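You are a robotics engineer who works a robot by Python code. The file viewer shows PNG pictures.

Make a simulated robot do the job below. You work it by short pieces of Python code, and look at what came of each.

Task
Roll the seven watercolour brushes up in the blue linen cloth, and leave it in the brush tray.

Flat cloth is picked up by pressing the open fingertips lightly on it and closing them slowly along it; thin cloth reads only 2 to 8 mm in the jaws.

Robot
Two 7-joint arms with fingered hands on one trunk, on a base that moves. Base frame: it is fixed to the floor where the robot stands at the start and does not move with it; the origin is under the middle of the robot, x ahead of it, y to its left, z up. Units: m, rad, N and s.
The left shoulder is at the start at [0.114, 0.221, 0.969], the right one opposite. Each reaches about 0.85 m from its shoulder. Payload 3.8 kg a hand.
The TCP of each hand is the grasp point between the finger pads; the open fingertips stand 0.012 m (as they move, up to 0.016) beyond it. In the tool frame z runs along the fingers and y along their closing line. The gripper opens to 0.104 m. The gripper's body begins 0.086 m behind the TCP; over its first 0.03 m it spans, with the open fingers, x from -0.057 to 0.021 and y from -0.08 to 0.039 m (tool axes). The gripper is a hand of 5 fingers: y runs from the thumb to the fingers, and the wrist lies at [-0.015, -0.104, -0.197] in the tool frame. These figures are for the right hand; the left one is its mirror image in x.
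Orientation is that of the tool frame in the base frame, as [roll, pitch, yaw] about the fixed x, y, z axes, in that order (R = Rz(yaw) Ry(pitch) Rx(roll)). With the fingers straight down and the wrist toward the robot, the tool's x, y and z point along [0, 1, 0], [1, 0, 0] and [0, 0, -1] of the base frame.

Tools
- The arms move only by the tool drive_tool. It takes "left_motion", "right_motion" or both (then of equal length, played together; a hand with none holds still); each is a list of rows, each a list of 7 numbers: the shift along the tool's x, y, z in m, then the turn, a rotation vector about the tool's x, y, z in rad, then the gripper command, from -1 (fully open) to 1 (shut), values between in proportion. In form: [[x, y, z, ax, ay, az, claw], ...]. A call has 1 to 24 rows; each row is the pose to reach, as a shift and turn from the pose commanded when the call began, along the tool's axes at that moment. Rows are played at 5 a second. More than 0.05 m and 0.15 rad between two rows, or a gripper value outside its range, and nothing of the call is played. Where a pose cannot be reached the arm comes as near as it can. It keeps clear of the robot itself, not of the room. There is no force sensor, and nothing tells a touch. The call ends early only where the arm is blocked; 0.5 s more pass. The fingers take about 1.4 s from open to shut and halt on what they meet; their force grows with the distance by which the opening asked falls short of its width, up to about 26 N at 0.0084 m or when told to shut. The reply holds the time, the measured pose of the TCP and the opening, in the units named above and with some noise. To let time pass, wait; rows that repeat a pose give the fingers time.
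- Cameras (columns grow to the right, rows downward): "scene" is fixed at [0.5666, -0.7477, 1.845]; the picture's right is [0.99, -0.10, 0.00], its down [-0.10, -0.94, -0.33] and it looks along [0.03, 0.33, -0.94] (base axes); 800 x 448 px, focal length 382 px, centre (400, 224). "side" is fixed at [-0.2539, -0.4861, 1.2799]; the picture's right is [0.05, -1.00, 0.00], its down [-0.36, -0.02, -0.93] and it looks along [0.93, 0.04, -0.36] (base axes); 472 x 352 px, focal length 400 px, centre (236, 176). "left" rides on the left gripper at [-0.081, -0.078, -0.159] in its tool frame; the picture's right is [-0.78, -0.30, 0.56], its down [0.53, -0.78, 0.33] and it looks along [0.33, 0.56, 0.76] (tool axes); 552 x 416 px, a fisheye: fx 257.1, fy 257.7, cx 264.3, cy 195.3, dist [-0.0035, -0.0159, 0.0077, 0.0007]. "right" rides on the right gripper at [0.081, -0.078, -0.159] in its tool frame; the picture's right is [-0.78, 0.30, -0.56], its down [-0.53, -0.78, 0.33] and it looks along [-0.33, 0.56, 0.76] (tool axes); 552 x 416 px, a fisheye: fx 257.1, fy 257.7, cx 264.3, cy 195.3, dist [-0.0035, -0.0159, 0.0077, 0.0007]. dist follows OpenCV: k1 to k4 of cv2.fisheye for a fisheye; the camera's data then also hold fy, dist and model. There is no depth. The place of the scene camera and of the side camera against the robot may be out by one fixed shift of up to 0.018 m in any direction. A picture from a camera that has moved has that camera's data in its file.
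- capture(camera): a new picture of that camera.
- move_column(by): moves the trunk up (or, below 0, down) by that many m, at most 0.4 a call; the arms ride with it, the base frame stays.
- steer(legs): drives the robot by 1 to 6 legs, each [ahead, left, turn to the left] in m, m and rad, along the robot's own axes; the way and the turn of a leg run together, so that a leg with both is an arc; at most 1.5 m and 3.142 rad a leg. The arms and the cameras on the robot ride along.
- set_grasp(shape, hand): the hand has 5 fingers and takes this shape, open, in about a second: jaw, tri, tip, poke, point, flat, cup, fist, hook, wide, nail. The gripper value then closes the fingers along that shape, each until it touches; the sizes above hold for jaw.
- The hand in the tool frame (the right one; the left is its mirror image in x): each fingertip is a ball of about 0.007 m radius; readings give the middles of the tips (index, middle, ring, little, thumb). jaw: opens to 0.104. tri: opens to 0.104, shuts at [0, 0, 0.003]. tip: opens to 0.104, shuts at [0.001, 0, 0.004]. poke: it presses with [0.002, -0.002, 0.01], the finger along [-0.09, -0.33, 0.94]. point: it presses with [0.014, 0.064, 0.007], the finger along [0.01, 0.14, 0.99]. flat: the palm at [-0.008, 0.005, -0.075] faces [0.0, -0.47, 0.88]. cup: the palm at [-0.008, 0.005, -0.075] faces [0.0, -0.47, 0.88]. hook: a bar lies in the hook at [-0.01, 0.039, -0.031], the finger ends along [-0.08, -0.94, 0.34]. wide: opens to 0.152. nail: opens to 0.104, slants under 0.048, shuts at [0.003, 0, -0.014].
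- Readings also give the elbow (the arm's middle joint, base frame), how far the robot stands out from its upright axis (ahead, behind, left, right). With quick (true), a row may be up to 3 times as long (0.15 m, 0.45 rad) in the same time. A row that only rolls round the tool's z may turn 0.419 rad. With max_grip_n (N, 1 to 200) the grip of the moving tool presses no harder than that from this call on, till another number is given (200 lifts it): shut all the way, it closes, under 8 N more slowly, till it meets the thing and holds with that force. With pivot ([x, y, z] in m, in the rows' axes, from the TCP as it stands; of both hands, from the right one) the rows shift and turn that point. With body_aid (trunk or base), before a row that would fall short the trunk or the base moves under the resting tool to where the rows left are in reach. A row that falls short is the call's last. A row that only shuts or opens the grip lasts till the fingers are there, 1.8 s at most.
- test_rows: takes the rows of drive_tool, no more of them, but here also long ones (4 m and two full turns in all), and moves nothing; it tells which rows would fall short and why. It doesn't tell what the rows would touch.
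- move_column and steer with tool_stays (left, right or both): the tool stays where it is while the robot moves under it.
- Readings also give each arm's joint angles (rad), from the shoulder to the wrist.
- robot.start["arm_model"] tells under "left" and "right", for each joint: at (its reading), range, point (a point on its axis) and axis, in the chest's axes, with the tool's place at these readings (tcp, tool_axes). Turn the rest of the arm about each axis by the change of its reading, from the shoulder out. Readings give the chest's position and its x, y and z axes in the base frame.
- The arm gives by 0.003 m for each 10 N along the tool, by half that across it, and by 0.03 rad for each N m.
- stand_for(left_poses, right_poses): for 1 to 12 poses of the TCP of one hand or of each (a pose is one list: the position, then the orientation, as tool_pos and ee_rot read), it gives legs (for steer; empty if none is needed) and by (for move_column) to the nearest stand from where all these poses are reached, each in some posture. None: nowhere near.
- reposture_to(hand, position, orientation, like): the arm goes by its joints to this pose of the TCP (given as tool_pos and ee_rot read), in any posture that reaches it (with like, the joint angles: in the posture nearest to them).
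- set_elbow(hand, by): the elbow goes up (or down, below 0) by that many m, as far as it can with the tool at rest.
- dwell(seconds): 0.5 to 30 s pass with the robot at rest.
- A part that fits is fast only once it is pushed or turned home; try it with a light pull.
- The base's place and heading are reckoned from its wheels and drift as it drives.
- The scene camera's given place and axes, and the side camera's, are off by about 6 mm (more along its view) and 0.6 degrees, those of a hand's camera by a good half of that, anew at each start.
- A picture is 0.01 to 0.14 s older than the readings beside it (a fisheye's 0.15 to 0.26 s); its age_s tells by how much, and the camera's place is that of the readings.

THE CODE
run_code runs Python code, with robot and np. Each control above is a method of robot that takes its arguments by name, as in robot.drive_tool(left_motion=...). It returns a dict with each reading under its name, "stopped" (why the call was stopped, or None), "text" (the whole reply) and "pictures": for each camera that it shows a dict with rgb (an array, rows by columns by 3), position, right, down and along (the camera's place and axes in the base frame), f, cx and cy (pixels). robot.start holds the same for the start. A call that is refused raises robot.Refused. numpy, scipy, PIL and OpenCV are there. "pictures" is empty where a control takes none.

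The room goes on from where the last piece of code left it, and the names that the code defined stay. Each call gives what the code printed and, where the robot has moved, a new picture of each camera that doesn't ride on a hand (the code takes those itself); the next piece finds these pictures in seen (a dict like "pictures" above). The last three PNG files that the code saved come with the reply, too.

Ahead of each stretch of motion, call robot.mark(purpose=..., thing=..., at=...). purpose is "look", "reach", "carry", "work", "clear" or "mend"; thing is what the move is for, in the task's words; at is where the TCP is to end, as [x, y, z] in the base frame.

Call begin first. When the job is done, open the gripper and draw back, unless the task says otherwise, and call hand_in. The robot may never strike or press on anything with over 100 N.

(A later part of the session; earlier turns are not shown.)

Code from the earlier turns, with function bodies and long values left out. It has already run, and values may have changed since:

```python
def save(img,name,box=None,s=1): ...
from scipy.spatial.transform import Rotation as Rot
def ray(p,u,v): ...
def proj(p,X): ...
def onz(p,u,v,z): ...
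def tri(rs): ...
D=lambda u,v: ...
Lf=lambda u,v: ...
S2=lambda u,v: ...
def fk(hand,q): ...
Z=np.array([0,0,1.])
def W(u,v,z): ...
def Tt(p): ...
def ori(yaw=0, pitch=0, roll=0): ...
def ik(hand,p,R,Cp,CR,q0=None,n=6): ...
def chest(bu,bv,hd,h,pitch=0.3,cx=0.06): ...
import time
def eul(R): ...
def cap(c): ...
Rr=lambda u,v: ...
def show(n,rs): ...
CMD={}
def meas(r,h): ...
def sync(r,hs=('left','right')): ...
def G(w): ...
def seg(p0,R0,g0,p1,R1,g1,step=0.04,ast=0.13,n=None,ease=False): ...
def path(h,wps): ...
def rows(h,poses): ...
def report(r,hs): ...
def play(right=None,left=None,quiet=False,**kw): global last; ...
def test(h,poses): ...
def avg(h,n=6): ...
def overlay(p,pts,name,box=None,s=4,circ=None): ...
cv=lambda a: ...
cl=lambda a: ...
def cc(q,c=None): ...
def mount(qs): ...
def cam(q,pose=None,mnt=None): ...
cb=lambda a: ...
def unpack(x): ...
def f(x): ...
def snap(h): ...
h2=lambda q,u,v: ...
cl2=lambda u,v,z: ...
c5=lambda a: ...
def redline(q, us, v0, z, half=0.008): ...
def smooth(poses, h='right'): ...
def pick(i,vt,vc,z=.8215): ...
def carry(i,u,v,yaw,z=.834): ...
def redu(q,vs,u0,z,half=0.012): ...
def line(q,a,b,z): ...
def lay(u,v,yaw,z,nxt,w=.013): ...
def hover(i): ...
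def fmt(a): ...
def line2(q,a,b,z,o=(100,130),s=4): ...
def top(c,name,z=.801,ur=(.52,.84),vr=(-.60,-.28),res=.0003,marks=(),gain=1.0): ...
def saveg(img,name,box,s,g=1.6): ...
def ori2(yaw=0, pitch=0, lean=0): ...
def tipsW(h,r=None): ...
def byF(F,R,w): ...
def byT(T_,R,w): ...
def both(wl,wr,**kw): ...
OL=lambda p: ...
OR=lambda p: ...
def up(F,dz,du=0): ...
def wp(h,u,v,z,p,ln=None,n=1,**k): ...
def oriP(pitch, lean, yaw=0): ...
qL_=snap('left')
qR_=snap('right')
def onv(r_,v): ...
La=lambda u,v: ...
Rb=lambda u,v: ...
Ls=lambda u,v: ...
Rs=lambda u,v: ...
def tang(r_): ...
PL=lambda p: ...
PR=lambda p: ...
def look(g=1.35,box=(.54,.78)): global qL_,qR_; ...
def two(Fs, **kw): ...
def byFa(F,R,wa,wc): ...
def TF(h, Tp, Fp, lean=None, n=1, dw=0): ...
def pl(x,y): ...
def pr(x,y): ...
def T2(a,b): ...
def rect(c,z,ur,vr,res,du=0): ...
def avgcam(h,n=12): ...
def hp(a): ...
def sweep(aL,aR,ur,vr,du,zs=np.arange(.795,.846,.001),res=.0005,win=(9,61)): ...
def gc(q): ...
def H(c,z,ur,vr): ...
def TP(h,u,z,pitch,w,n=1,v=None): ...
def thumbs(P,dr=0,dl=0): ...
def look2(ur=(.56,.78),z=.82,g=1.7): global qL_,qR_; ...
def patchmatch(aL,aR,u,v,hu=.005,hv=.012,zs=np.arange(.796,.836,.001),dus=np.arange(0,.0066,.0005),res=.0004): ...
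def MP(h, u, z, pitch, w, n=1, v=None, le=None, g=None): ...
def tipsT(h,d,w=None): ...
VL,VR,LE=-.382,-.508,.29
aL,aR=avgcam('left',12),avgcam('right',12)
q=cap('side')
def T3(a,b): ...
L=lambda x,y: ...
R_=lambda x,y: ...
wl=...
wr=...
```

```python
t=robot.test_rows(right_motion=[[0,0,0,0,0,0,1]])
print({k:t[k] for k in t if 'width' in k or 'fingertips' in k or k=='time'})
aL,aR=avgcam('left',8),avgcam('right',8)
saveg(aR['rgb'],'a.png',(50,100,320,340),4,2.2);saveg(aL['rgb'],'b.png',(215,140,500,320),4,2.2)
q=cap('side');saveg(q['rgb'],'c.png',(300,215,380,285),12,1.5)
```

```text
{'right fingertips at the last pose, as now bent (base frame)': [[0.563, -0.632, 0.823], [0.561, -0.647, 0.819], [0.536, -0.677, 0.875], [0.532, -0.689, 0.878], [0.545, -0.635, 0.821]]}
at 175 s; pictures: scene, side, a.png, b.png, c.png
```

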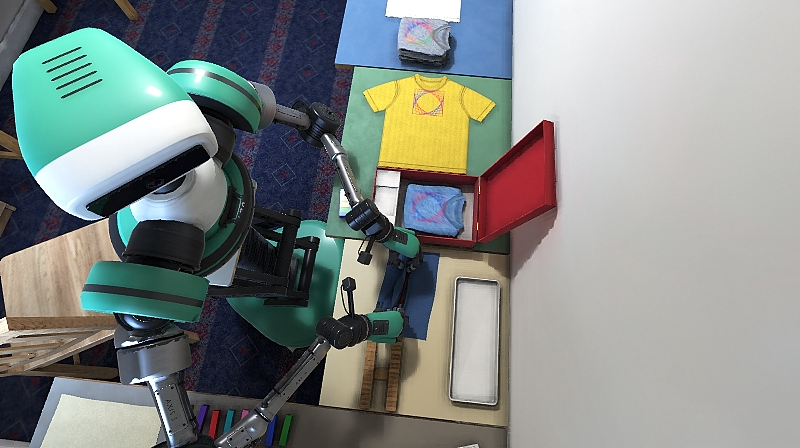

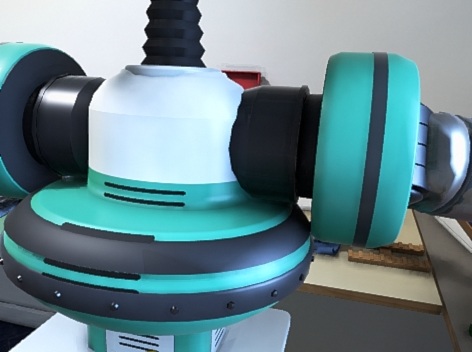

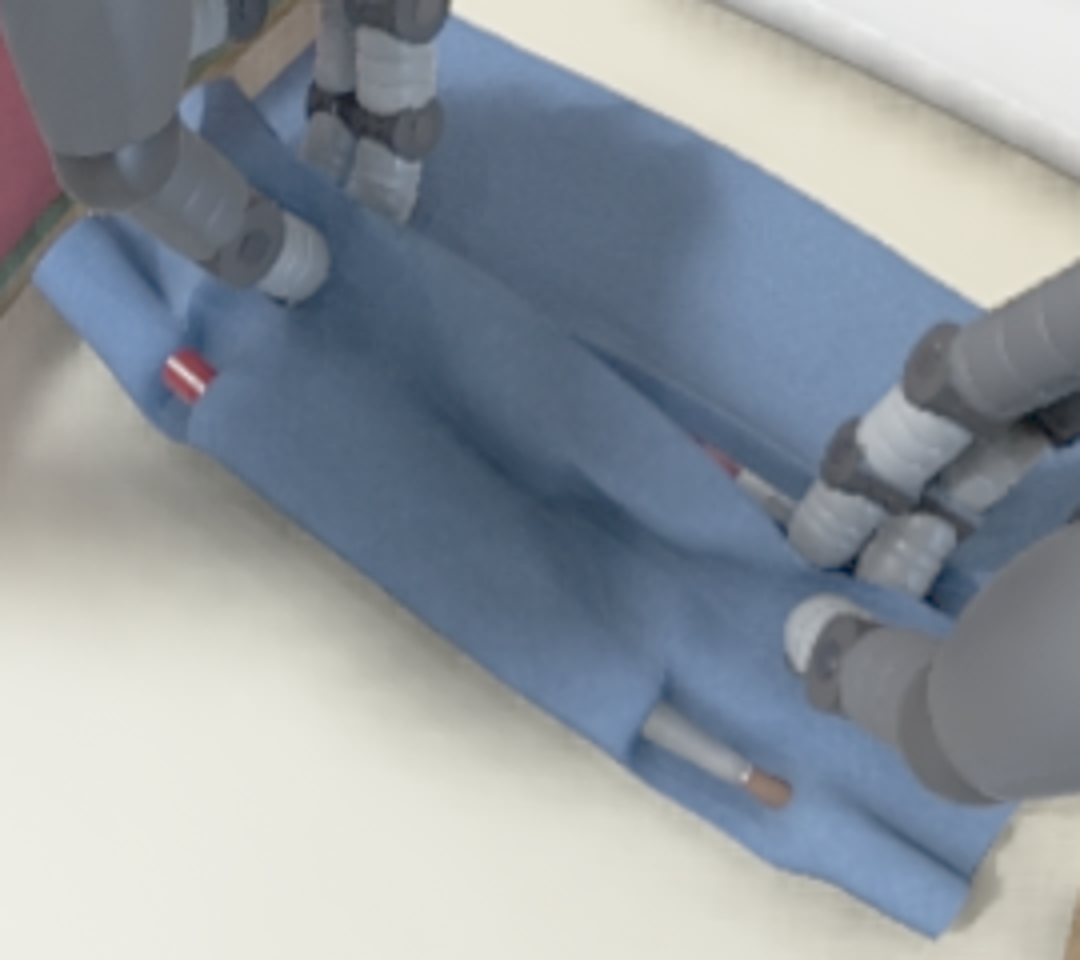

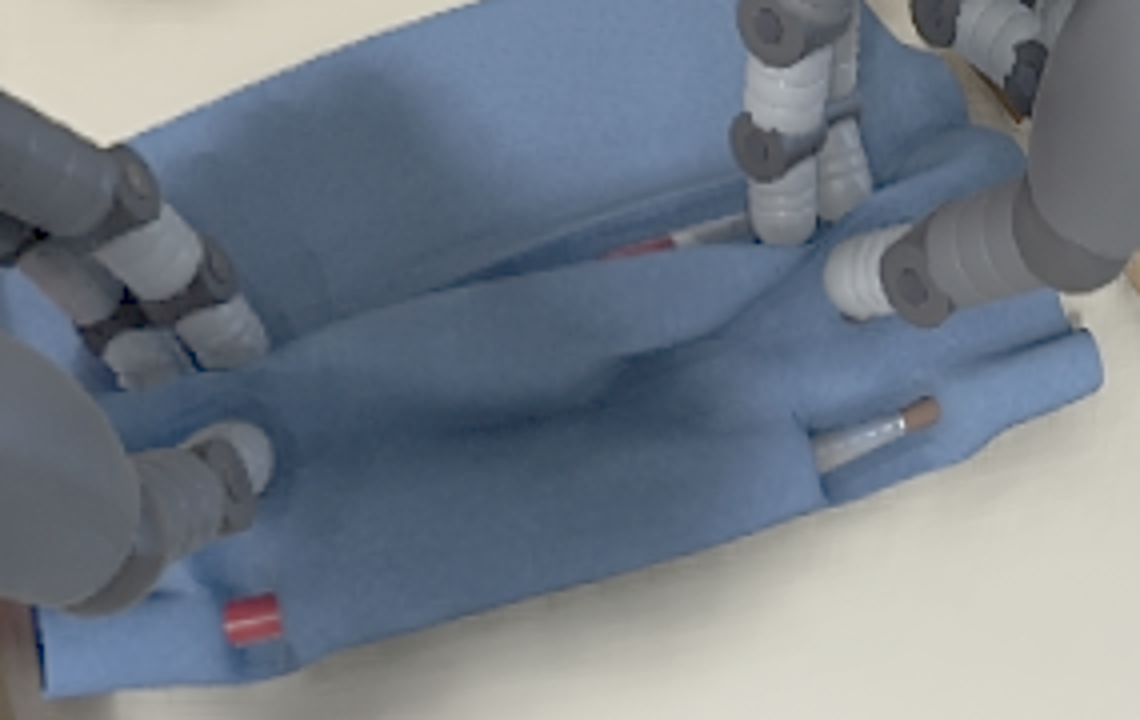

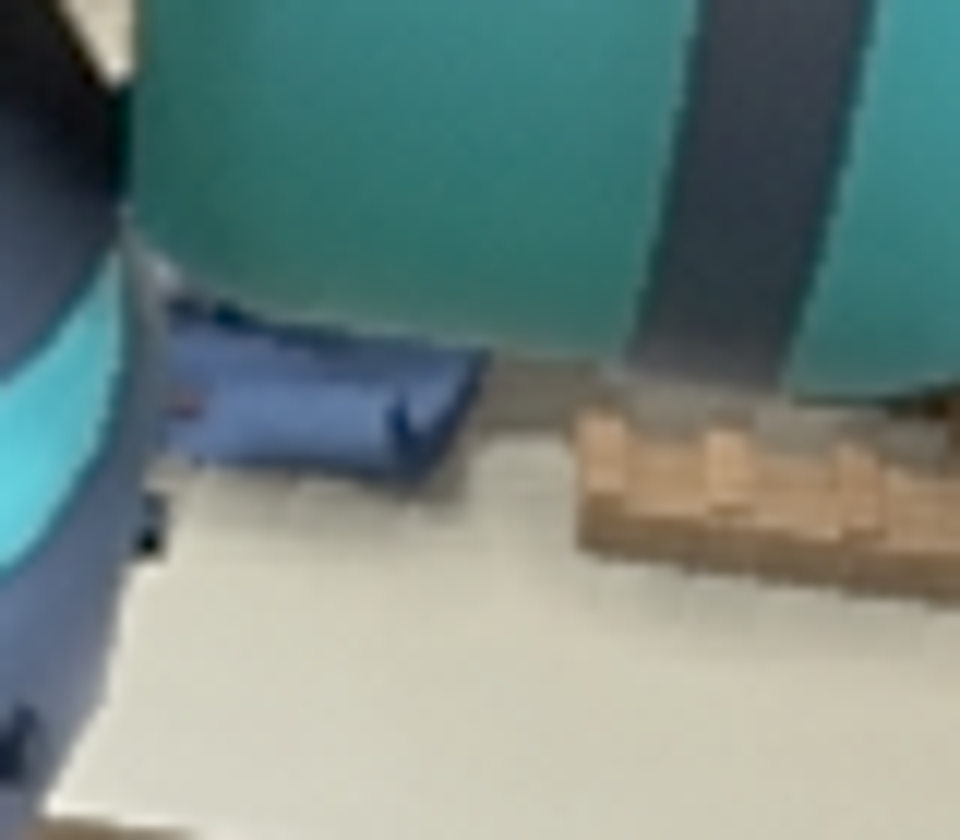

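```python
def PP(h,u,z,pitch,n=1,v=None,le=None,g=1.0):
    # pose by the pinch point between the shut tips
    s=1 if h=='left' else -1
    le=LE if le is None else le
    v=(VL if h=='left' else VR) if v is None else v
    R=oriP(pitch,-s*le)
    return dict(p=W(u,v,z)-R@np.array([0,0,.0035]),R=R,g=g,n=n)
for h in ('left','right'): print(Tt(CMD[h][0]+CMD[h][1]@np.array([0,0,.0035])))
A=[(-.001,.829),(-.005,.840),(-.018,.853),(-.034,.860),(-.044,.860)]
wl=[PP('left',.6935+a,z,-.02,v=-.383) for a,z in A];wr=[PP('right',.675+a,z-.002,-.03,v=-.507) for a,z in A]
robot.mark(purpose='mend',thing='blue linen cloth',at=[float(x) for x in wr[-1]['p']])
r=both(wl,wr,max_grip_n=8)
look(1.7,(.56,.82))
```

```text
[ 0.6934 -0.383   0.8226]
[ 0.6754 -0.507   0.82  ]
right t 176.3 at [ 0.6282 -0.5112  0.8598] err [-0.0027 -0.0032 -0.0016] rot err [0.002 0.001 0.006] w 0.0069 q [1.133, 1.316, -1.407, 2.368, 0.614, -0.897, 1.4] elbow [ 0.33 -0.85  1.11]
left t 176.3 at [ 0.6488 -0.3843  0.8616] err [-0.0006 -0.0023 -0.0018] rot err [0.001 0.004 0.001] w 0.0061 q [0.689, 0.452, -0.977, 2.131, 0.243, -1.492, 1.248] elbow [ 0.42 -0.03  0.94]
left tips [[0.6583, -0.391, 0.8635], [0.6574, -0.3742, 0.8581], [0.645, -0.3822, 0.8619]] [[-0.0086, 0.0089, 0.0026], [0.009, 0.0079, 0.003], [0.0002, -0.0045, 0.0014]]
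right tips [[0.6389, -0.4998, 0.861], [0.6382, -0.516, 0.8572], [0.6242, -0.5068, 0.861]] [[0.0077, 0.008, 0.0029], [-0.0089, 0.0072, 0.0019], [0.0011, -0.0067, 0.0005]]
at 177 s; pictures: scene, side, a.png, b.png, c.png
```

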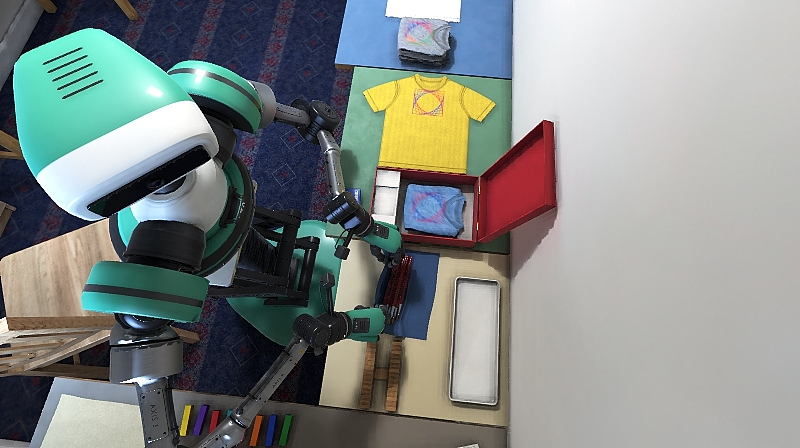

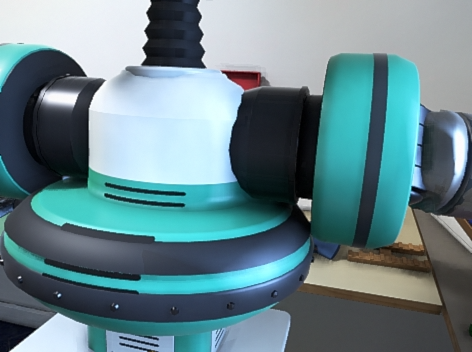

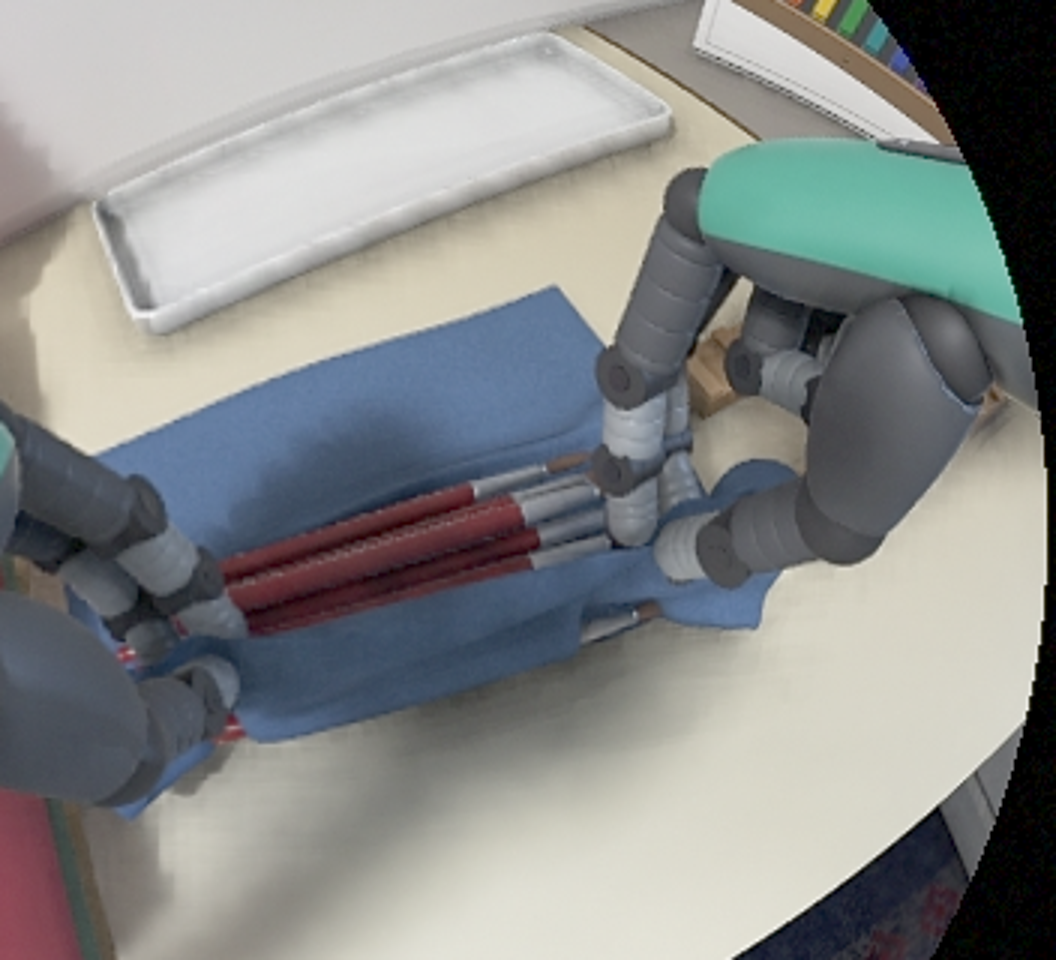

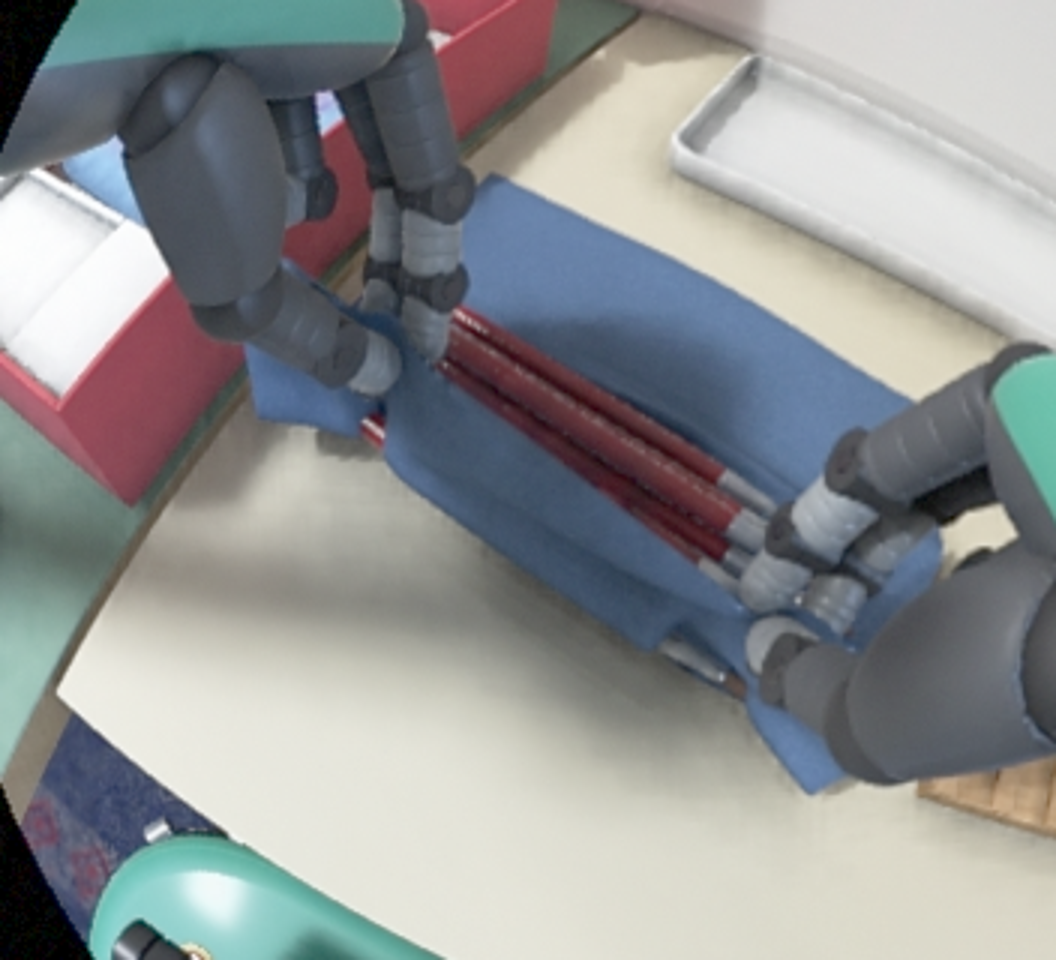

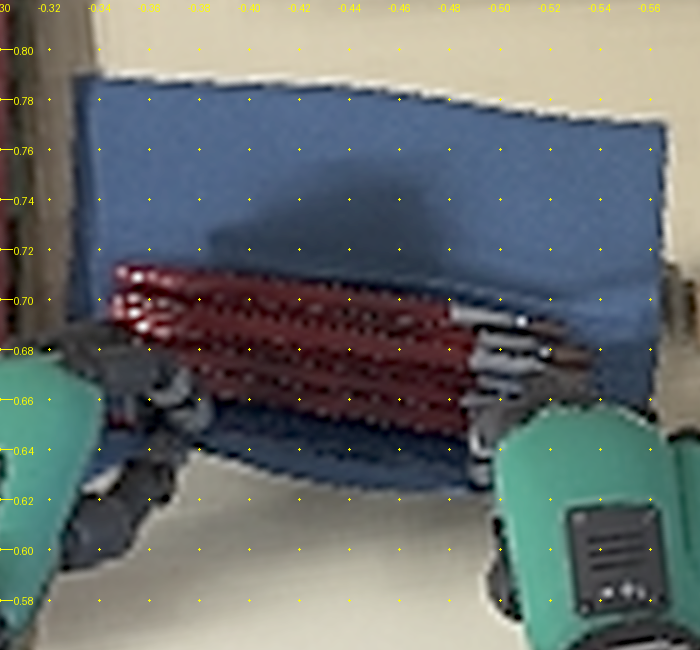

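```python
A=[(-.058,.856,.0),(-.075,.846,.04),(-.089,.832,.08),(-.097,.820,.10),(-.099,.8145,.10)]
wl=[PP('left',.6935+a,z,p,v=-.383) for a,z,p in A];wr=[PP('right',.676+a,z-.0005,p,v=-.507) for a,z,p in A]
test('right',path('right',wr));test('left',path('left',wl))
robot.mark(purpose='mend',thing='blue linen cloth',at=[float(x) for x in wr[-1]['p']])
r=both(wl,wr,max_grip_n=8)
look(1.7,(.54,.82))
```

```text
every row is in reach
right fingertips at the last pose, as now bent (base frame): [[0.466, -0.611, 0.816], [0.461, -0.627, 0.812], [0.449, -0.66, 0.873], [0.446, -0.672, 0.874], [0.451, -0.615, 0.818]]
every row is in reach
left fingertips at the last pose, as now bent (base frame): [[0.51, -0.507, 0.816], [0.512, -0.491, 0.811], [0.514, -0.456, 0.873], [0.516, -0.443, 0.874], [0.5, -0.497, 0.817]]
right t 178.2 at [ 0.5731 -0.5089  0.8167] err [-0.0042 -0.0009 -0.0006] rot err [-0.002 -0.003  0.004] w 0.0069 q [1.037, 1.34, -1.457, 2.416, 0.579, -0.911, 1.438] elbow [ 0.32 -0.85  1.1 ]
left t 178.2 at [ 0.595  -0.3809  0.8162] err [ 0.0002  0.0011 -0.0016] rot err [-0.002  0.001  0.002] w 0.0062 q [0.567, 0.487, -1.016, 2.18, 0.23, -1.496, 1.295] elbow [ 0.39 -0.01  0.92]
left tips [[0.6037, -0.391, 0.8169], [0.6022, -0.3742, 0.8116], [0.5902, -0.3822, 0.8169]] [[-0.0086, 0.0089, 0.0026], [0.009, 0.0079, 0.003], [0.0002, -0.0045, 0.0014]]
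right tips [[0.5852, -0.4998, 0.816], [0.5838, -0.5157, 0.8109], [0.5707, -0.5068, 0.8178]] [[0.0077, 0.008, 0.0029], [-0.009, 0.0071, 0.0033], [0.0011, -0.0067, 0.0005]]
at 178 s; pictures: scene, side, a.png, b.png, c.png
```

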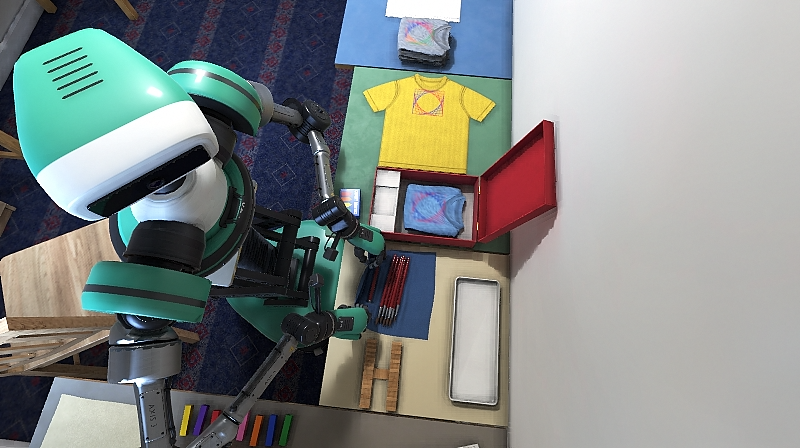

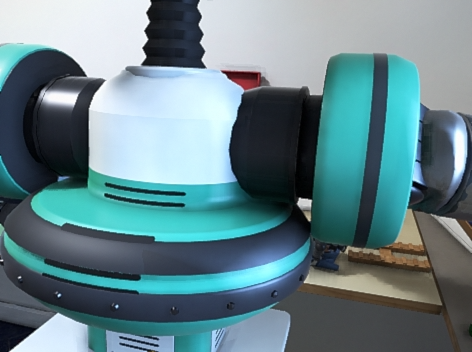

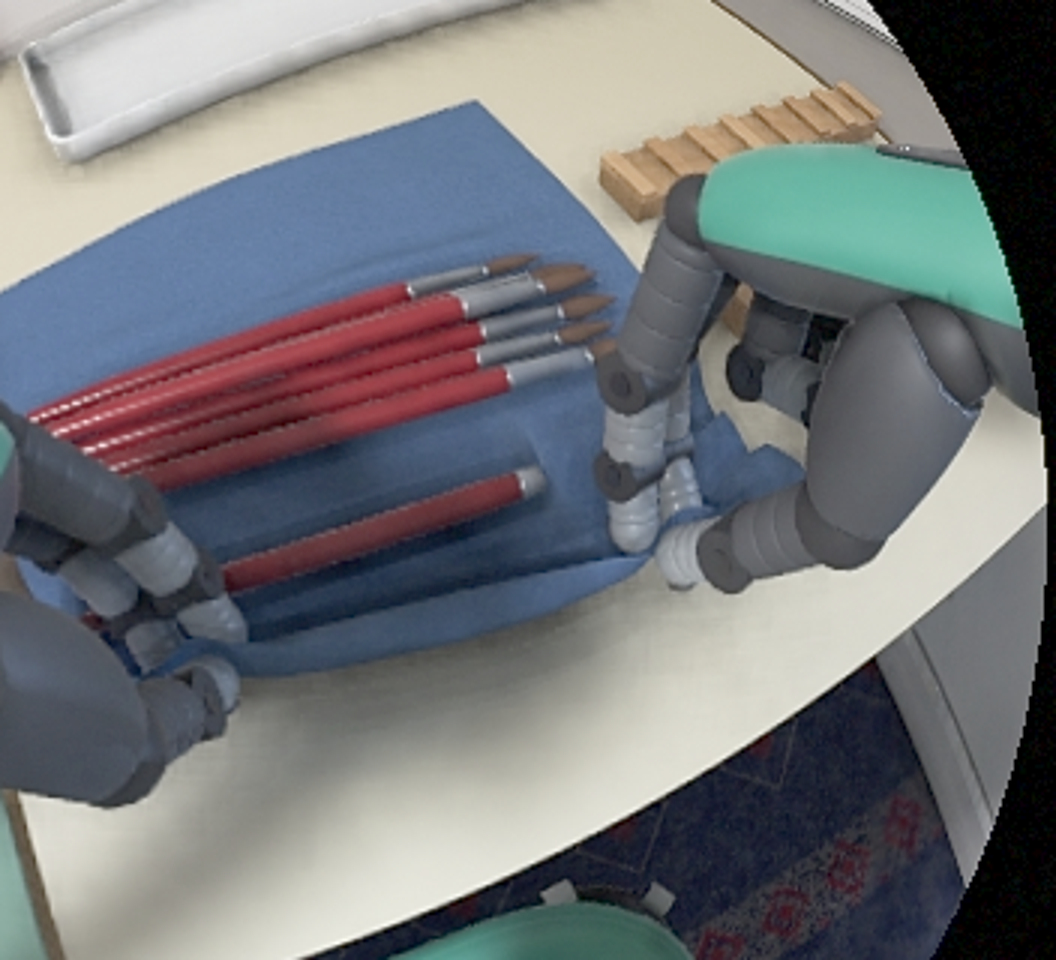

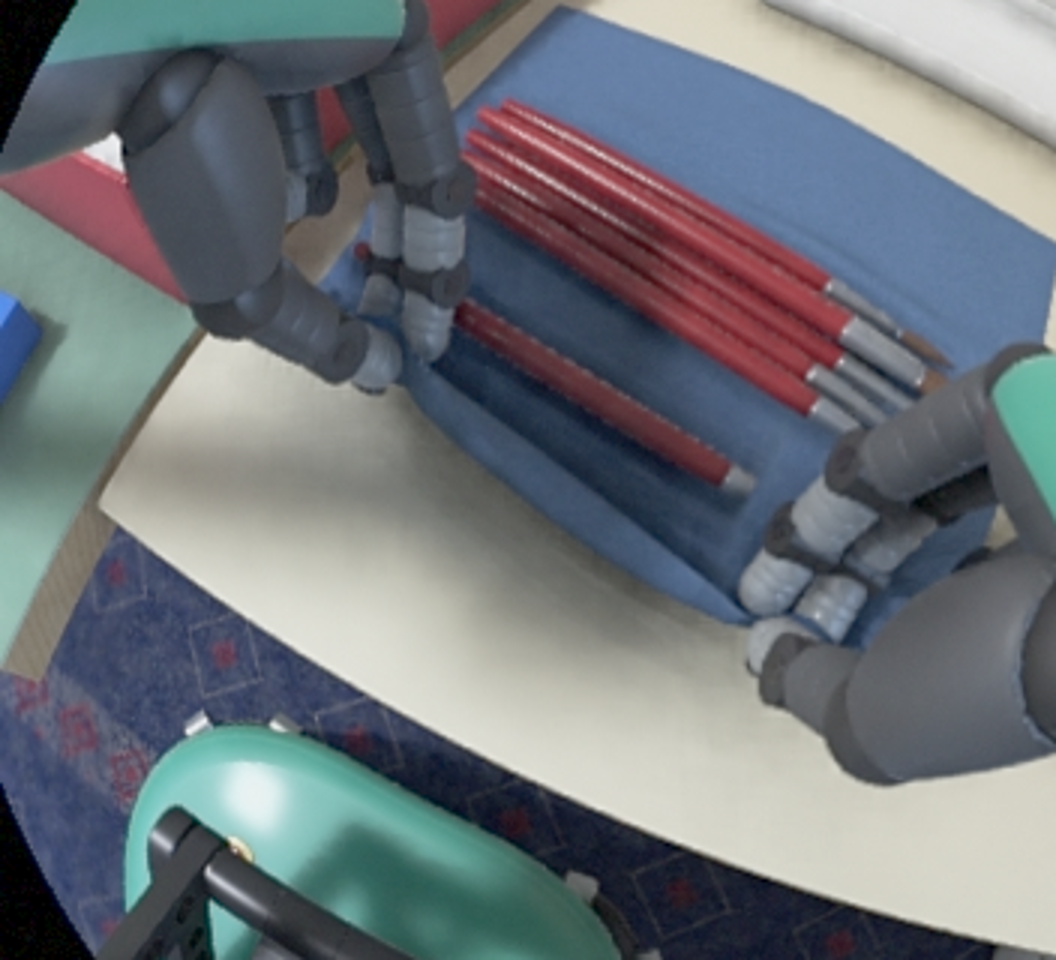

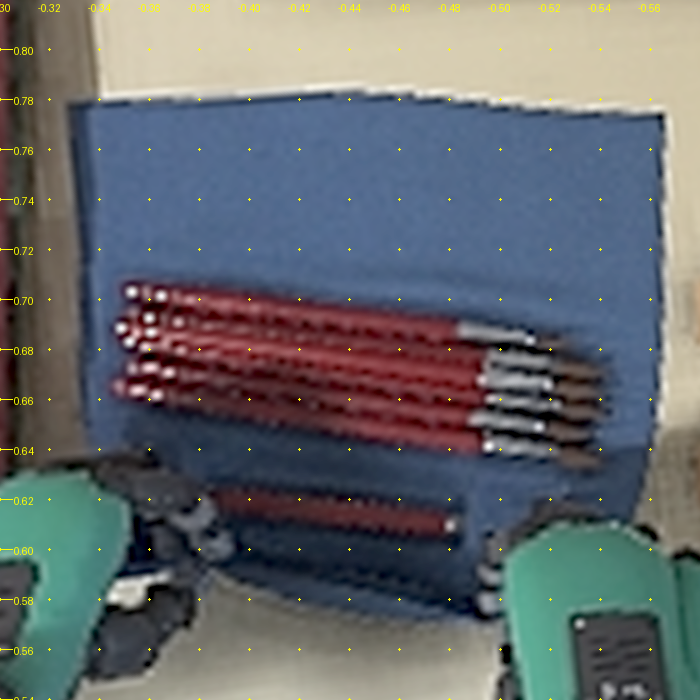

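```python
aL,aR=avgcam('left',8),avgcam('right',8)
saveg(aR['rgb'],'a.png',(100,60,330,260),5,1.9);saveg(aL['rgb'],'b.png',(200,90,480,260),4,1.9)
top(aR,'c.png',z=.807,ur=(.56,.74),vr=(-.58,-.31),res=.00022,gain=1.9)
```

```text
at 178 s; pictures: a.png, b.png, c.png
```

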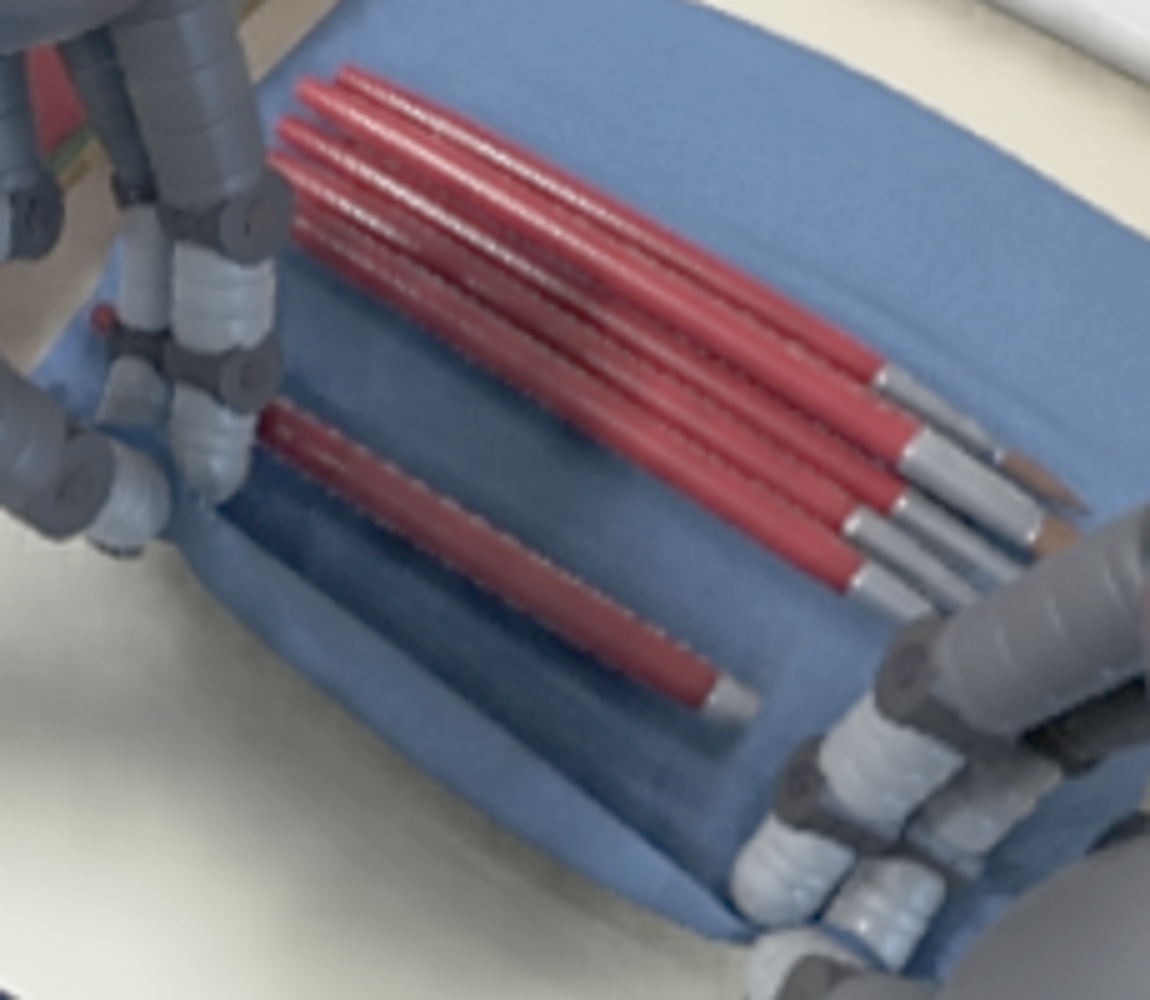

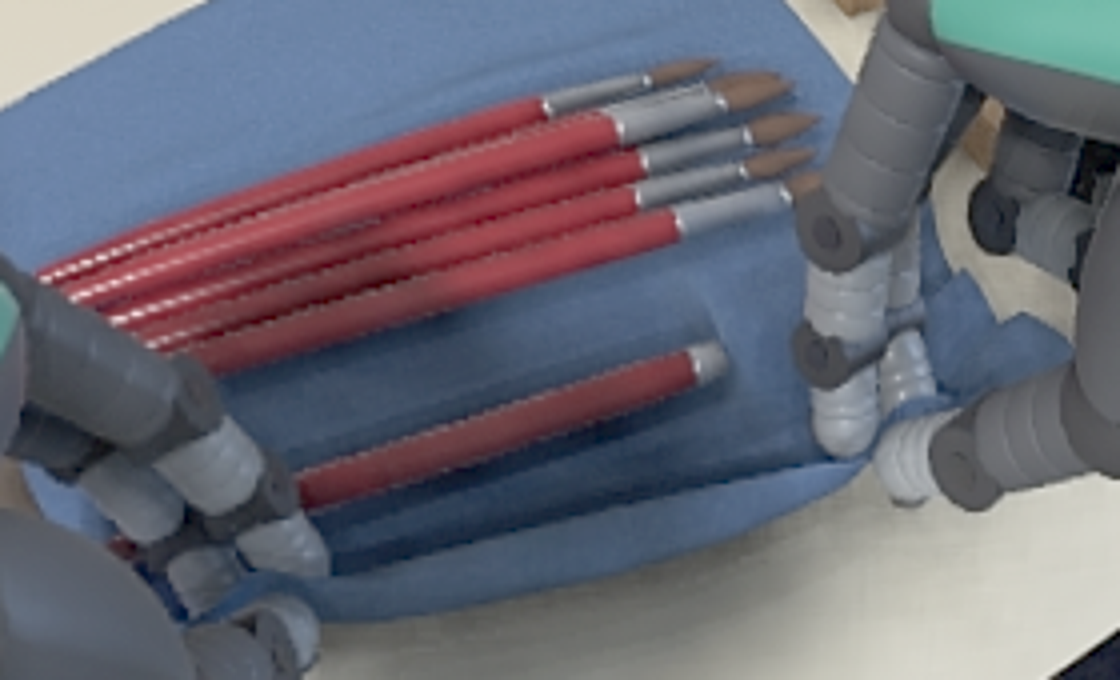

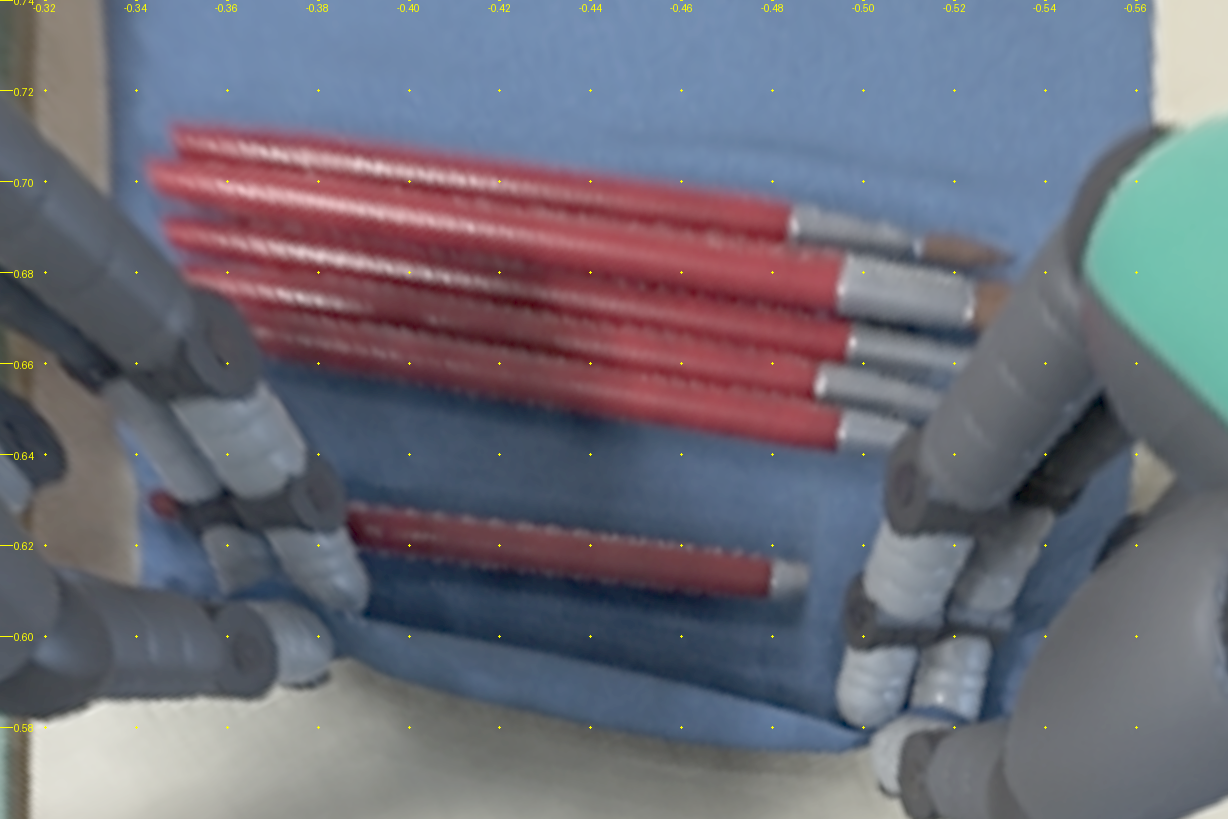

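```python
print([j.get('range') for j in robot.start['arm_model']['right']['joints']] if 'joints' in robot.start['arm_model']['right'] else robot.start['arm_model']['right'].keys())
def oriY(pitch,lean,yaw): return Rot.from_rotvec(Z*yaw).as_matrix()@oriP(pitch,lean)
def PY(u,v,z,pitch,lean,yaw,w,n=1,g=None):
    R=oriY(pitch,lean,yaw);return dict(p=W(u,v,z)-R@np.array([0,0,.0035]),R=R,g=G(w) if g is None else g,n=n)
def camT(h,d): return Tt(d['p']+d['R']@np.array([-.081 if h=='left' else .081,-.078,-.159]))
wl=[PY(.5945,-.383,.8155,.10,-.29,0,.018),PY(.5945,-.383,.824,.10,-.29,0,.022),PY(.598,-.390,.840,.07,-.27,-.02,.024),PY(.606,-.412,.847,.02,-.21,-.07,.024),PY(.613,-.432,.842,-.02,-.15,-.10,.024),PY(.615,-.44,.834,-.03,-.12,-.115,.024)]
wr=[PP('right',.577,.8145+.002*k,.10+.36*k,v=-.507) for k in (.05,.25,.5,.75,.95,1)]
for a,b in zip(wl,wr): print(camT('left',a).round(3),camT('right',b).round(3),np.linalg.norm(camT('left',a)-camT('right',b)).round(3))
t=robot.test_rows(left_motion=rows('left',path('left',wl+[PY(.615,-.44,.8095,-.03,-.12,-.115,.024)])),right_motion=rows('right',path('right',wr+[wr[-1]])));print(t['text'][:600])
```

```text
dict_keys(['at', 'range', 'point', 'axis', 'slides', 'tcp', 'tool_axes'])
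[ 0.535 -0.414  1.001] [ 0.521 -0.476  1.001] 0.063
[ 0.535 -0.414  1.01 ] [ 0.534 -0.476  1.005] 0.062
[ 0.532 -0.423  1.023] [ 0.551 -0.476  1.009] 0.058
[ 0.529 -0.452  1.024] [ 0.569 -0.476  1.011] 0.049
[ 0.526 -0.479  1.013] [ 0.583 -0.476  1.011] 0.057
[ 0.525 -0.491  1.003] [ 0.587 -0.476  1.011] 0.064
every row is in reach
left fingertips at the last pose, as now bent (base frame): [[0.517, -0.568, 0.811], [0.522, -0.552, 0.809], [0.516, -0.525, 0.874], [0.519, -0.513, 0.878], [0.507, -0.557, 0.811]]
right fingertips at the last pose, as now bent (base frame): [[0.466, -0.611, 0.816], [0.46, -0.626, 0.812], [0.469, -0.665, 0.871], [0.466, -0.676, 0.873], [0.452, -0.615, 0.822]]
at 178 s; pictures: scene, side
```

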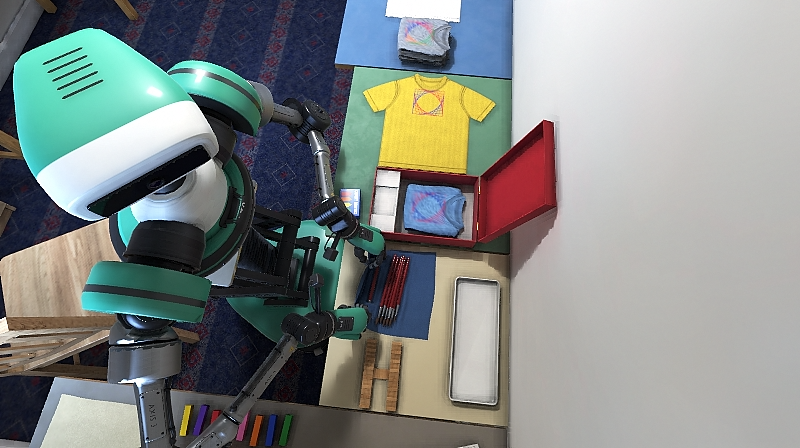

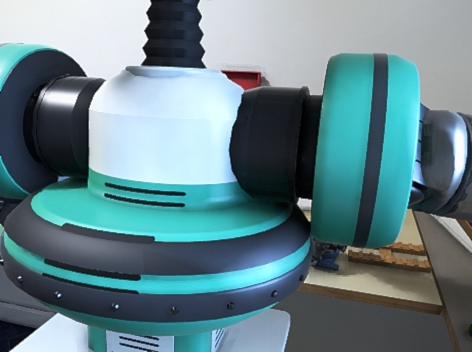

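```python
wr=[PP('right',.577,z,p,v=-.507) for z,p in ((.8145,.20),(.8152,.33),(.816,.45),(.8165,.52),(.8165,.52),(.8165,.52))]
print([np.linalg.norm(camT('left',a)-camT('right',b)).round(3) for a,b in zip(wl,wr)])
robot.mark(purpose='mend',thing='brush caught in the cloth',at=[float(x) for x in wl[-1]['p']])
r=both(wl,wr,max_grip_n=10)
def look3(ur=(.53,.74),z=.807,g=1.9):
    global qL_,qR_
    time.sleep(.4);qL_=snap('left');qR_=snap('right')
    top(cam(qL_),'a.png',z=z,ur=ur,vr=(-.60,-.30),res=.00028,gain=g)
    top(cam(qR_),'b.png',z=z,ur=ur,vr=(-.60,-.30),res=.00028,gain=g)
    top(cap('scene'),'c.png',z=z,ur=(ur[0],.82),vr=(-.60,-.30),res=.0004,gain=1.5)
look3()
```

```text
[np.float64(0.062), np.float64(0.067), np.float64(0.075), np.float64(0.075), np.float64(0.072), np.float64(0.075)]
right t 179.9 at [ 0.5751 -0.5117  0.8196] err [-0.0035 -0.0037  0.0002] rot err [-0.001 -0.001  0.012] w 0.0033 q [1.215, 1.171, -1.443, 2.152, 1.244, -1.143, 1.141] elbow [ 0.37 -0.83  1.1 ]
left t 179.9 at [ 0.6157 -0.4425  0.8366] err [ 0.0007 -0.0029 -0.0009] rot err [0.    0.003 0.006] w 0.0251 q [0.757, 0.258, -1.176, 2.005, 0.115, -1.607, 1.201] elbow [ 0.44 -0.09  0.93]
left tips [[0.6332, -0.4513, 0.8358], [0.6347, -0.4333, 0.8331], [0.5952, -0.4381, 0.8341]] [[-0.0092, 0.0194, 0.0034], [0.009, 0.0188, 0.0039], [-0.0005, -0.0199, 0.0029]]
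right tips [[0.5845, -0.4997, 0.8149], [0.582, -0.5157, 0.8109], [0.5729, -0.5067, 0.8205]] [[0.0077, 0.0073, 0.0033], [-0.009, 0.0071, 0.0033], [0.0007, -0.0055, 0.0022]]
at 181 s; pictures: scene, side, a.png, b.png, c.png
```

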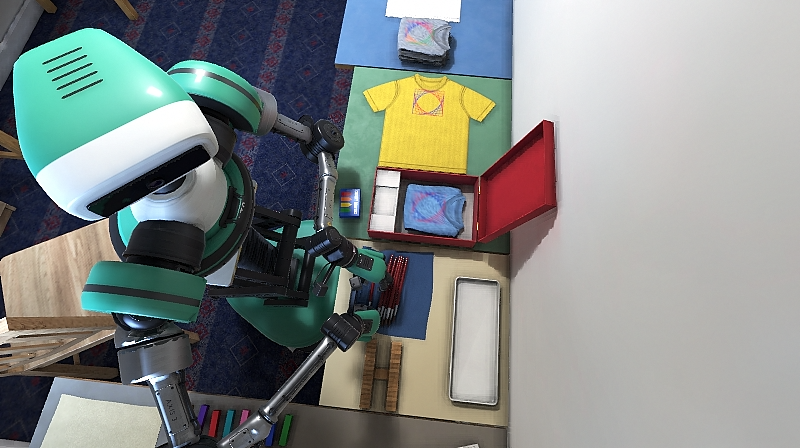

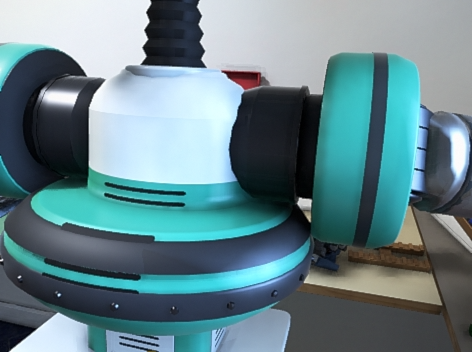

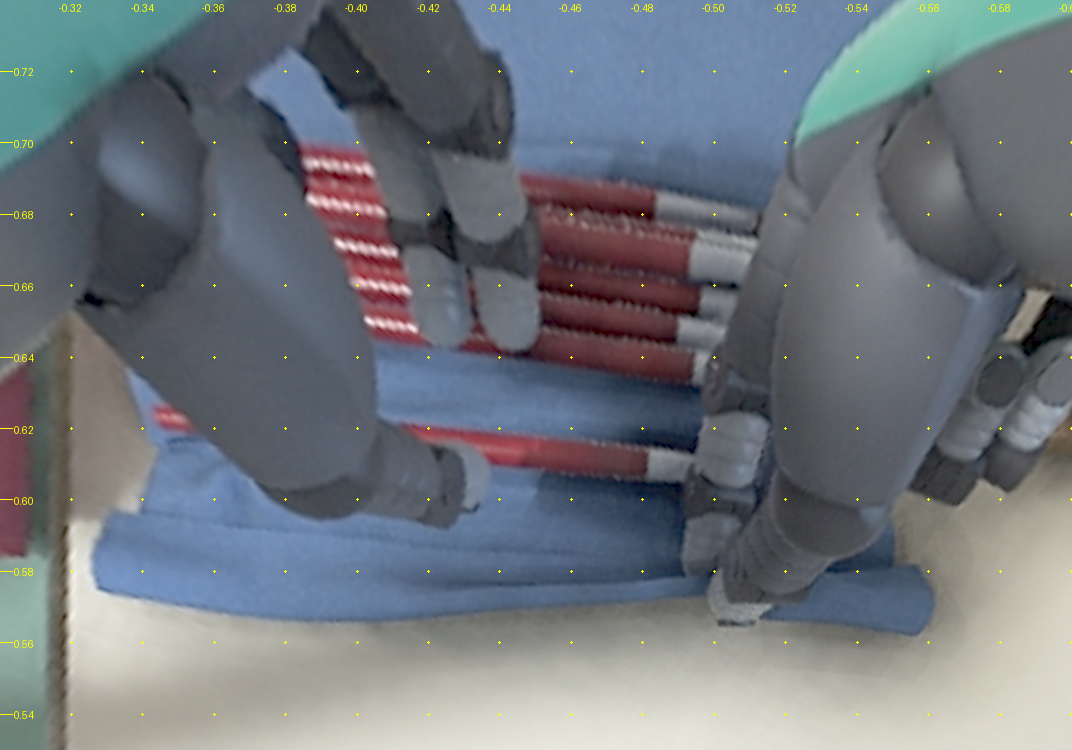

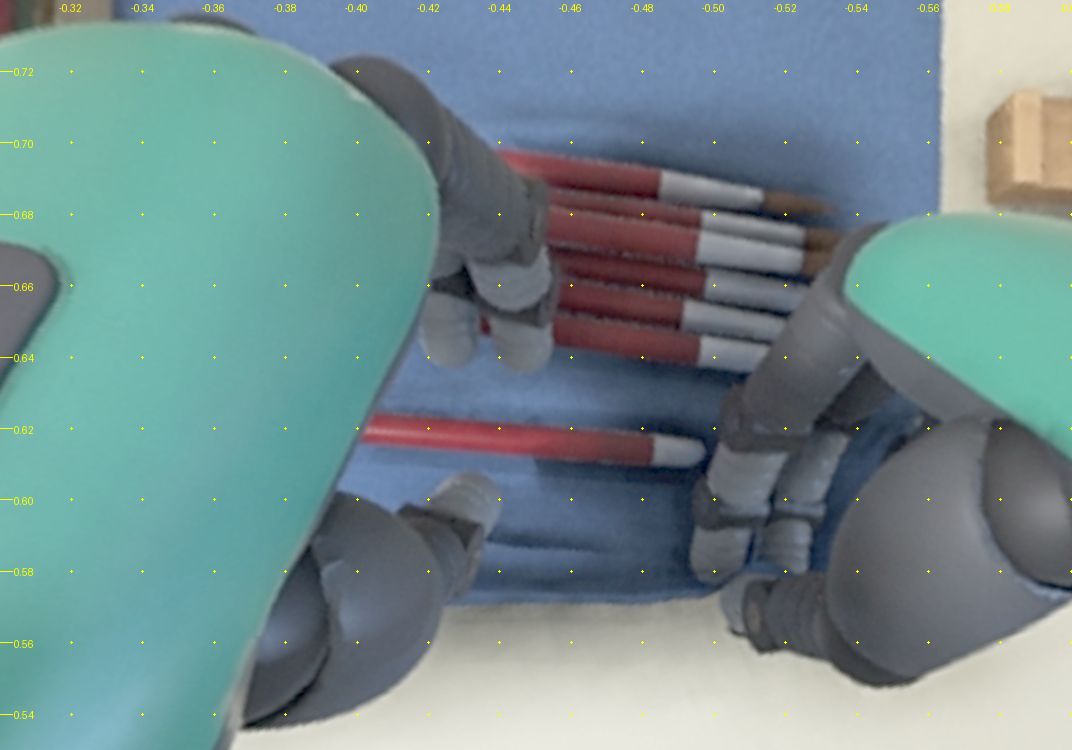

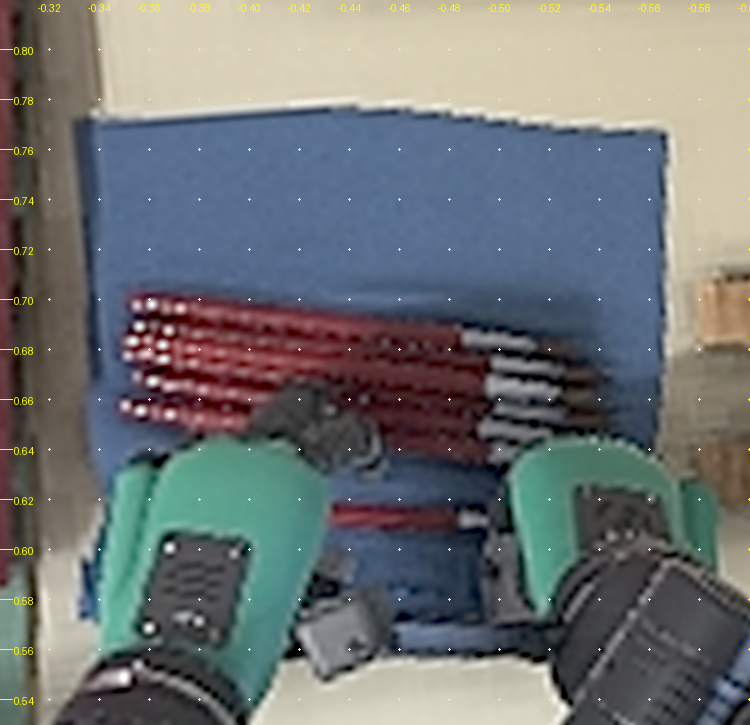

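```python
wl=[PY(.6147,-.44,z,-.03,-.12,-.10,w) for z,w in ((.824,.021),(.815,.020),(.8112,.020))]
robot.mark(purpose='mend',thing='brush caught in the cloth',at=[float(x) for x in wl[-1]['p']])
r=play(left=path('left',wl),max_grip_n=10)
r=play(left=path('left',[dict(g=1.0,n=1)]),max_grip_n=5)
print(r['left_width'],r['left_fingertips'])
look3()
print(robot.test_rows(left_motion=[[0,0,0,0,0,0,1]])['text'])
```

```text
left t 181.7 at [ 0.6143 -0.4412  0.8132] err [-0.0004 -0.0016 -0.0015] rot err [0.002 0.001 0.005] w 0.0174 q [0.723, 0.269, -1.199, 1.972, 0.075, -1.557, 1.225] elbow [ 0.43 -0.08  0.92]
left t 182.6 at [ 0.6146 -0.4409  0.8135] err [-0.     -0.0013 -0.0012] rot err [0.002 0.001 0.005] w 0.0106 q [0.723, 0.269, -1.197, 1.974, 0.075, -1.557, 1.225] elbow [ 0.43 -0.08  0.93]
0.0106 [[-0.0084, 0.0046, 0.0054], [0.0092, 0.0172, 0.0041], [0.0247, -0.0075, -0.0546], [0.0356, -0.0079, -0.0617], [0.0, -0.0168, 0.0028]]
every row is in reach
left fingertips at the last pose, as now bent (base frame): [[0.515, -0.569, 0.812], [0.526, -0.553, 0.811], [0.512, -0.525, 0.869], [0.515, -0.513, 0.873], [0.498, -0.554, 0.811]]
at 183 s; pictures: scene, side, a.png, b.png, c.png
```

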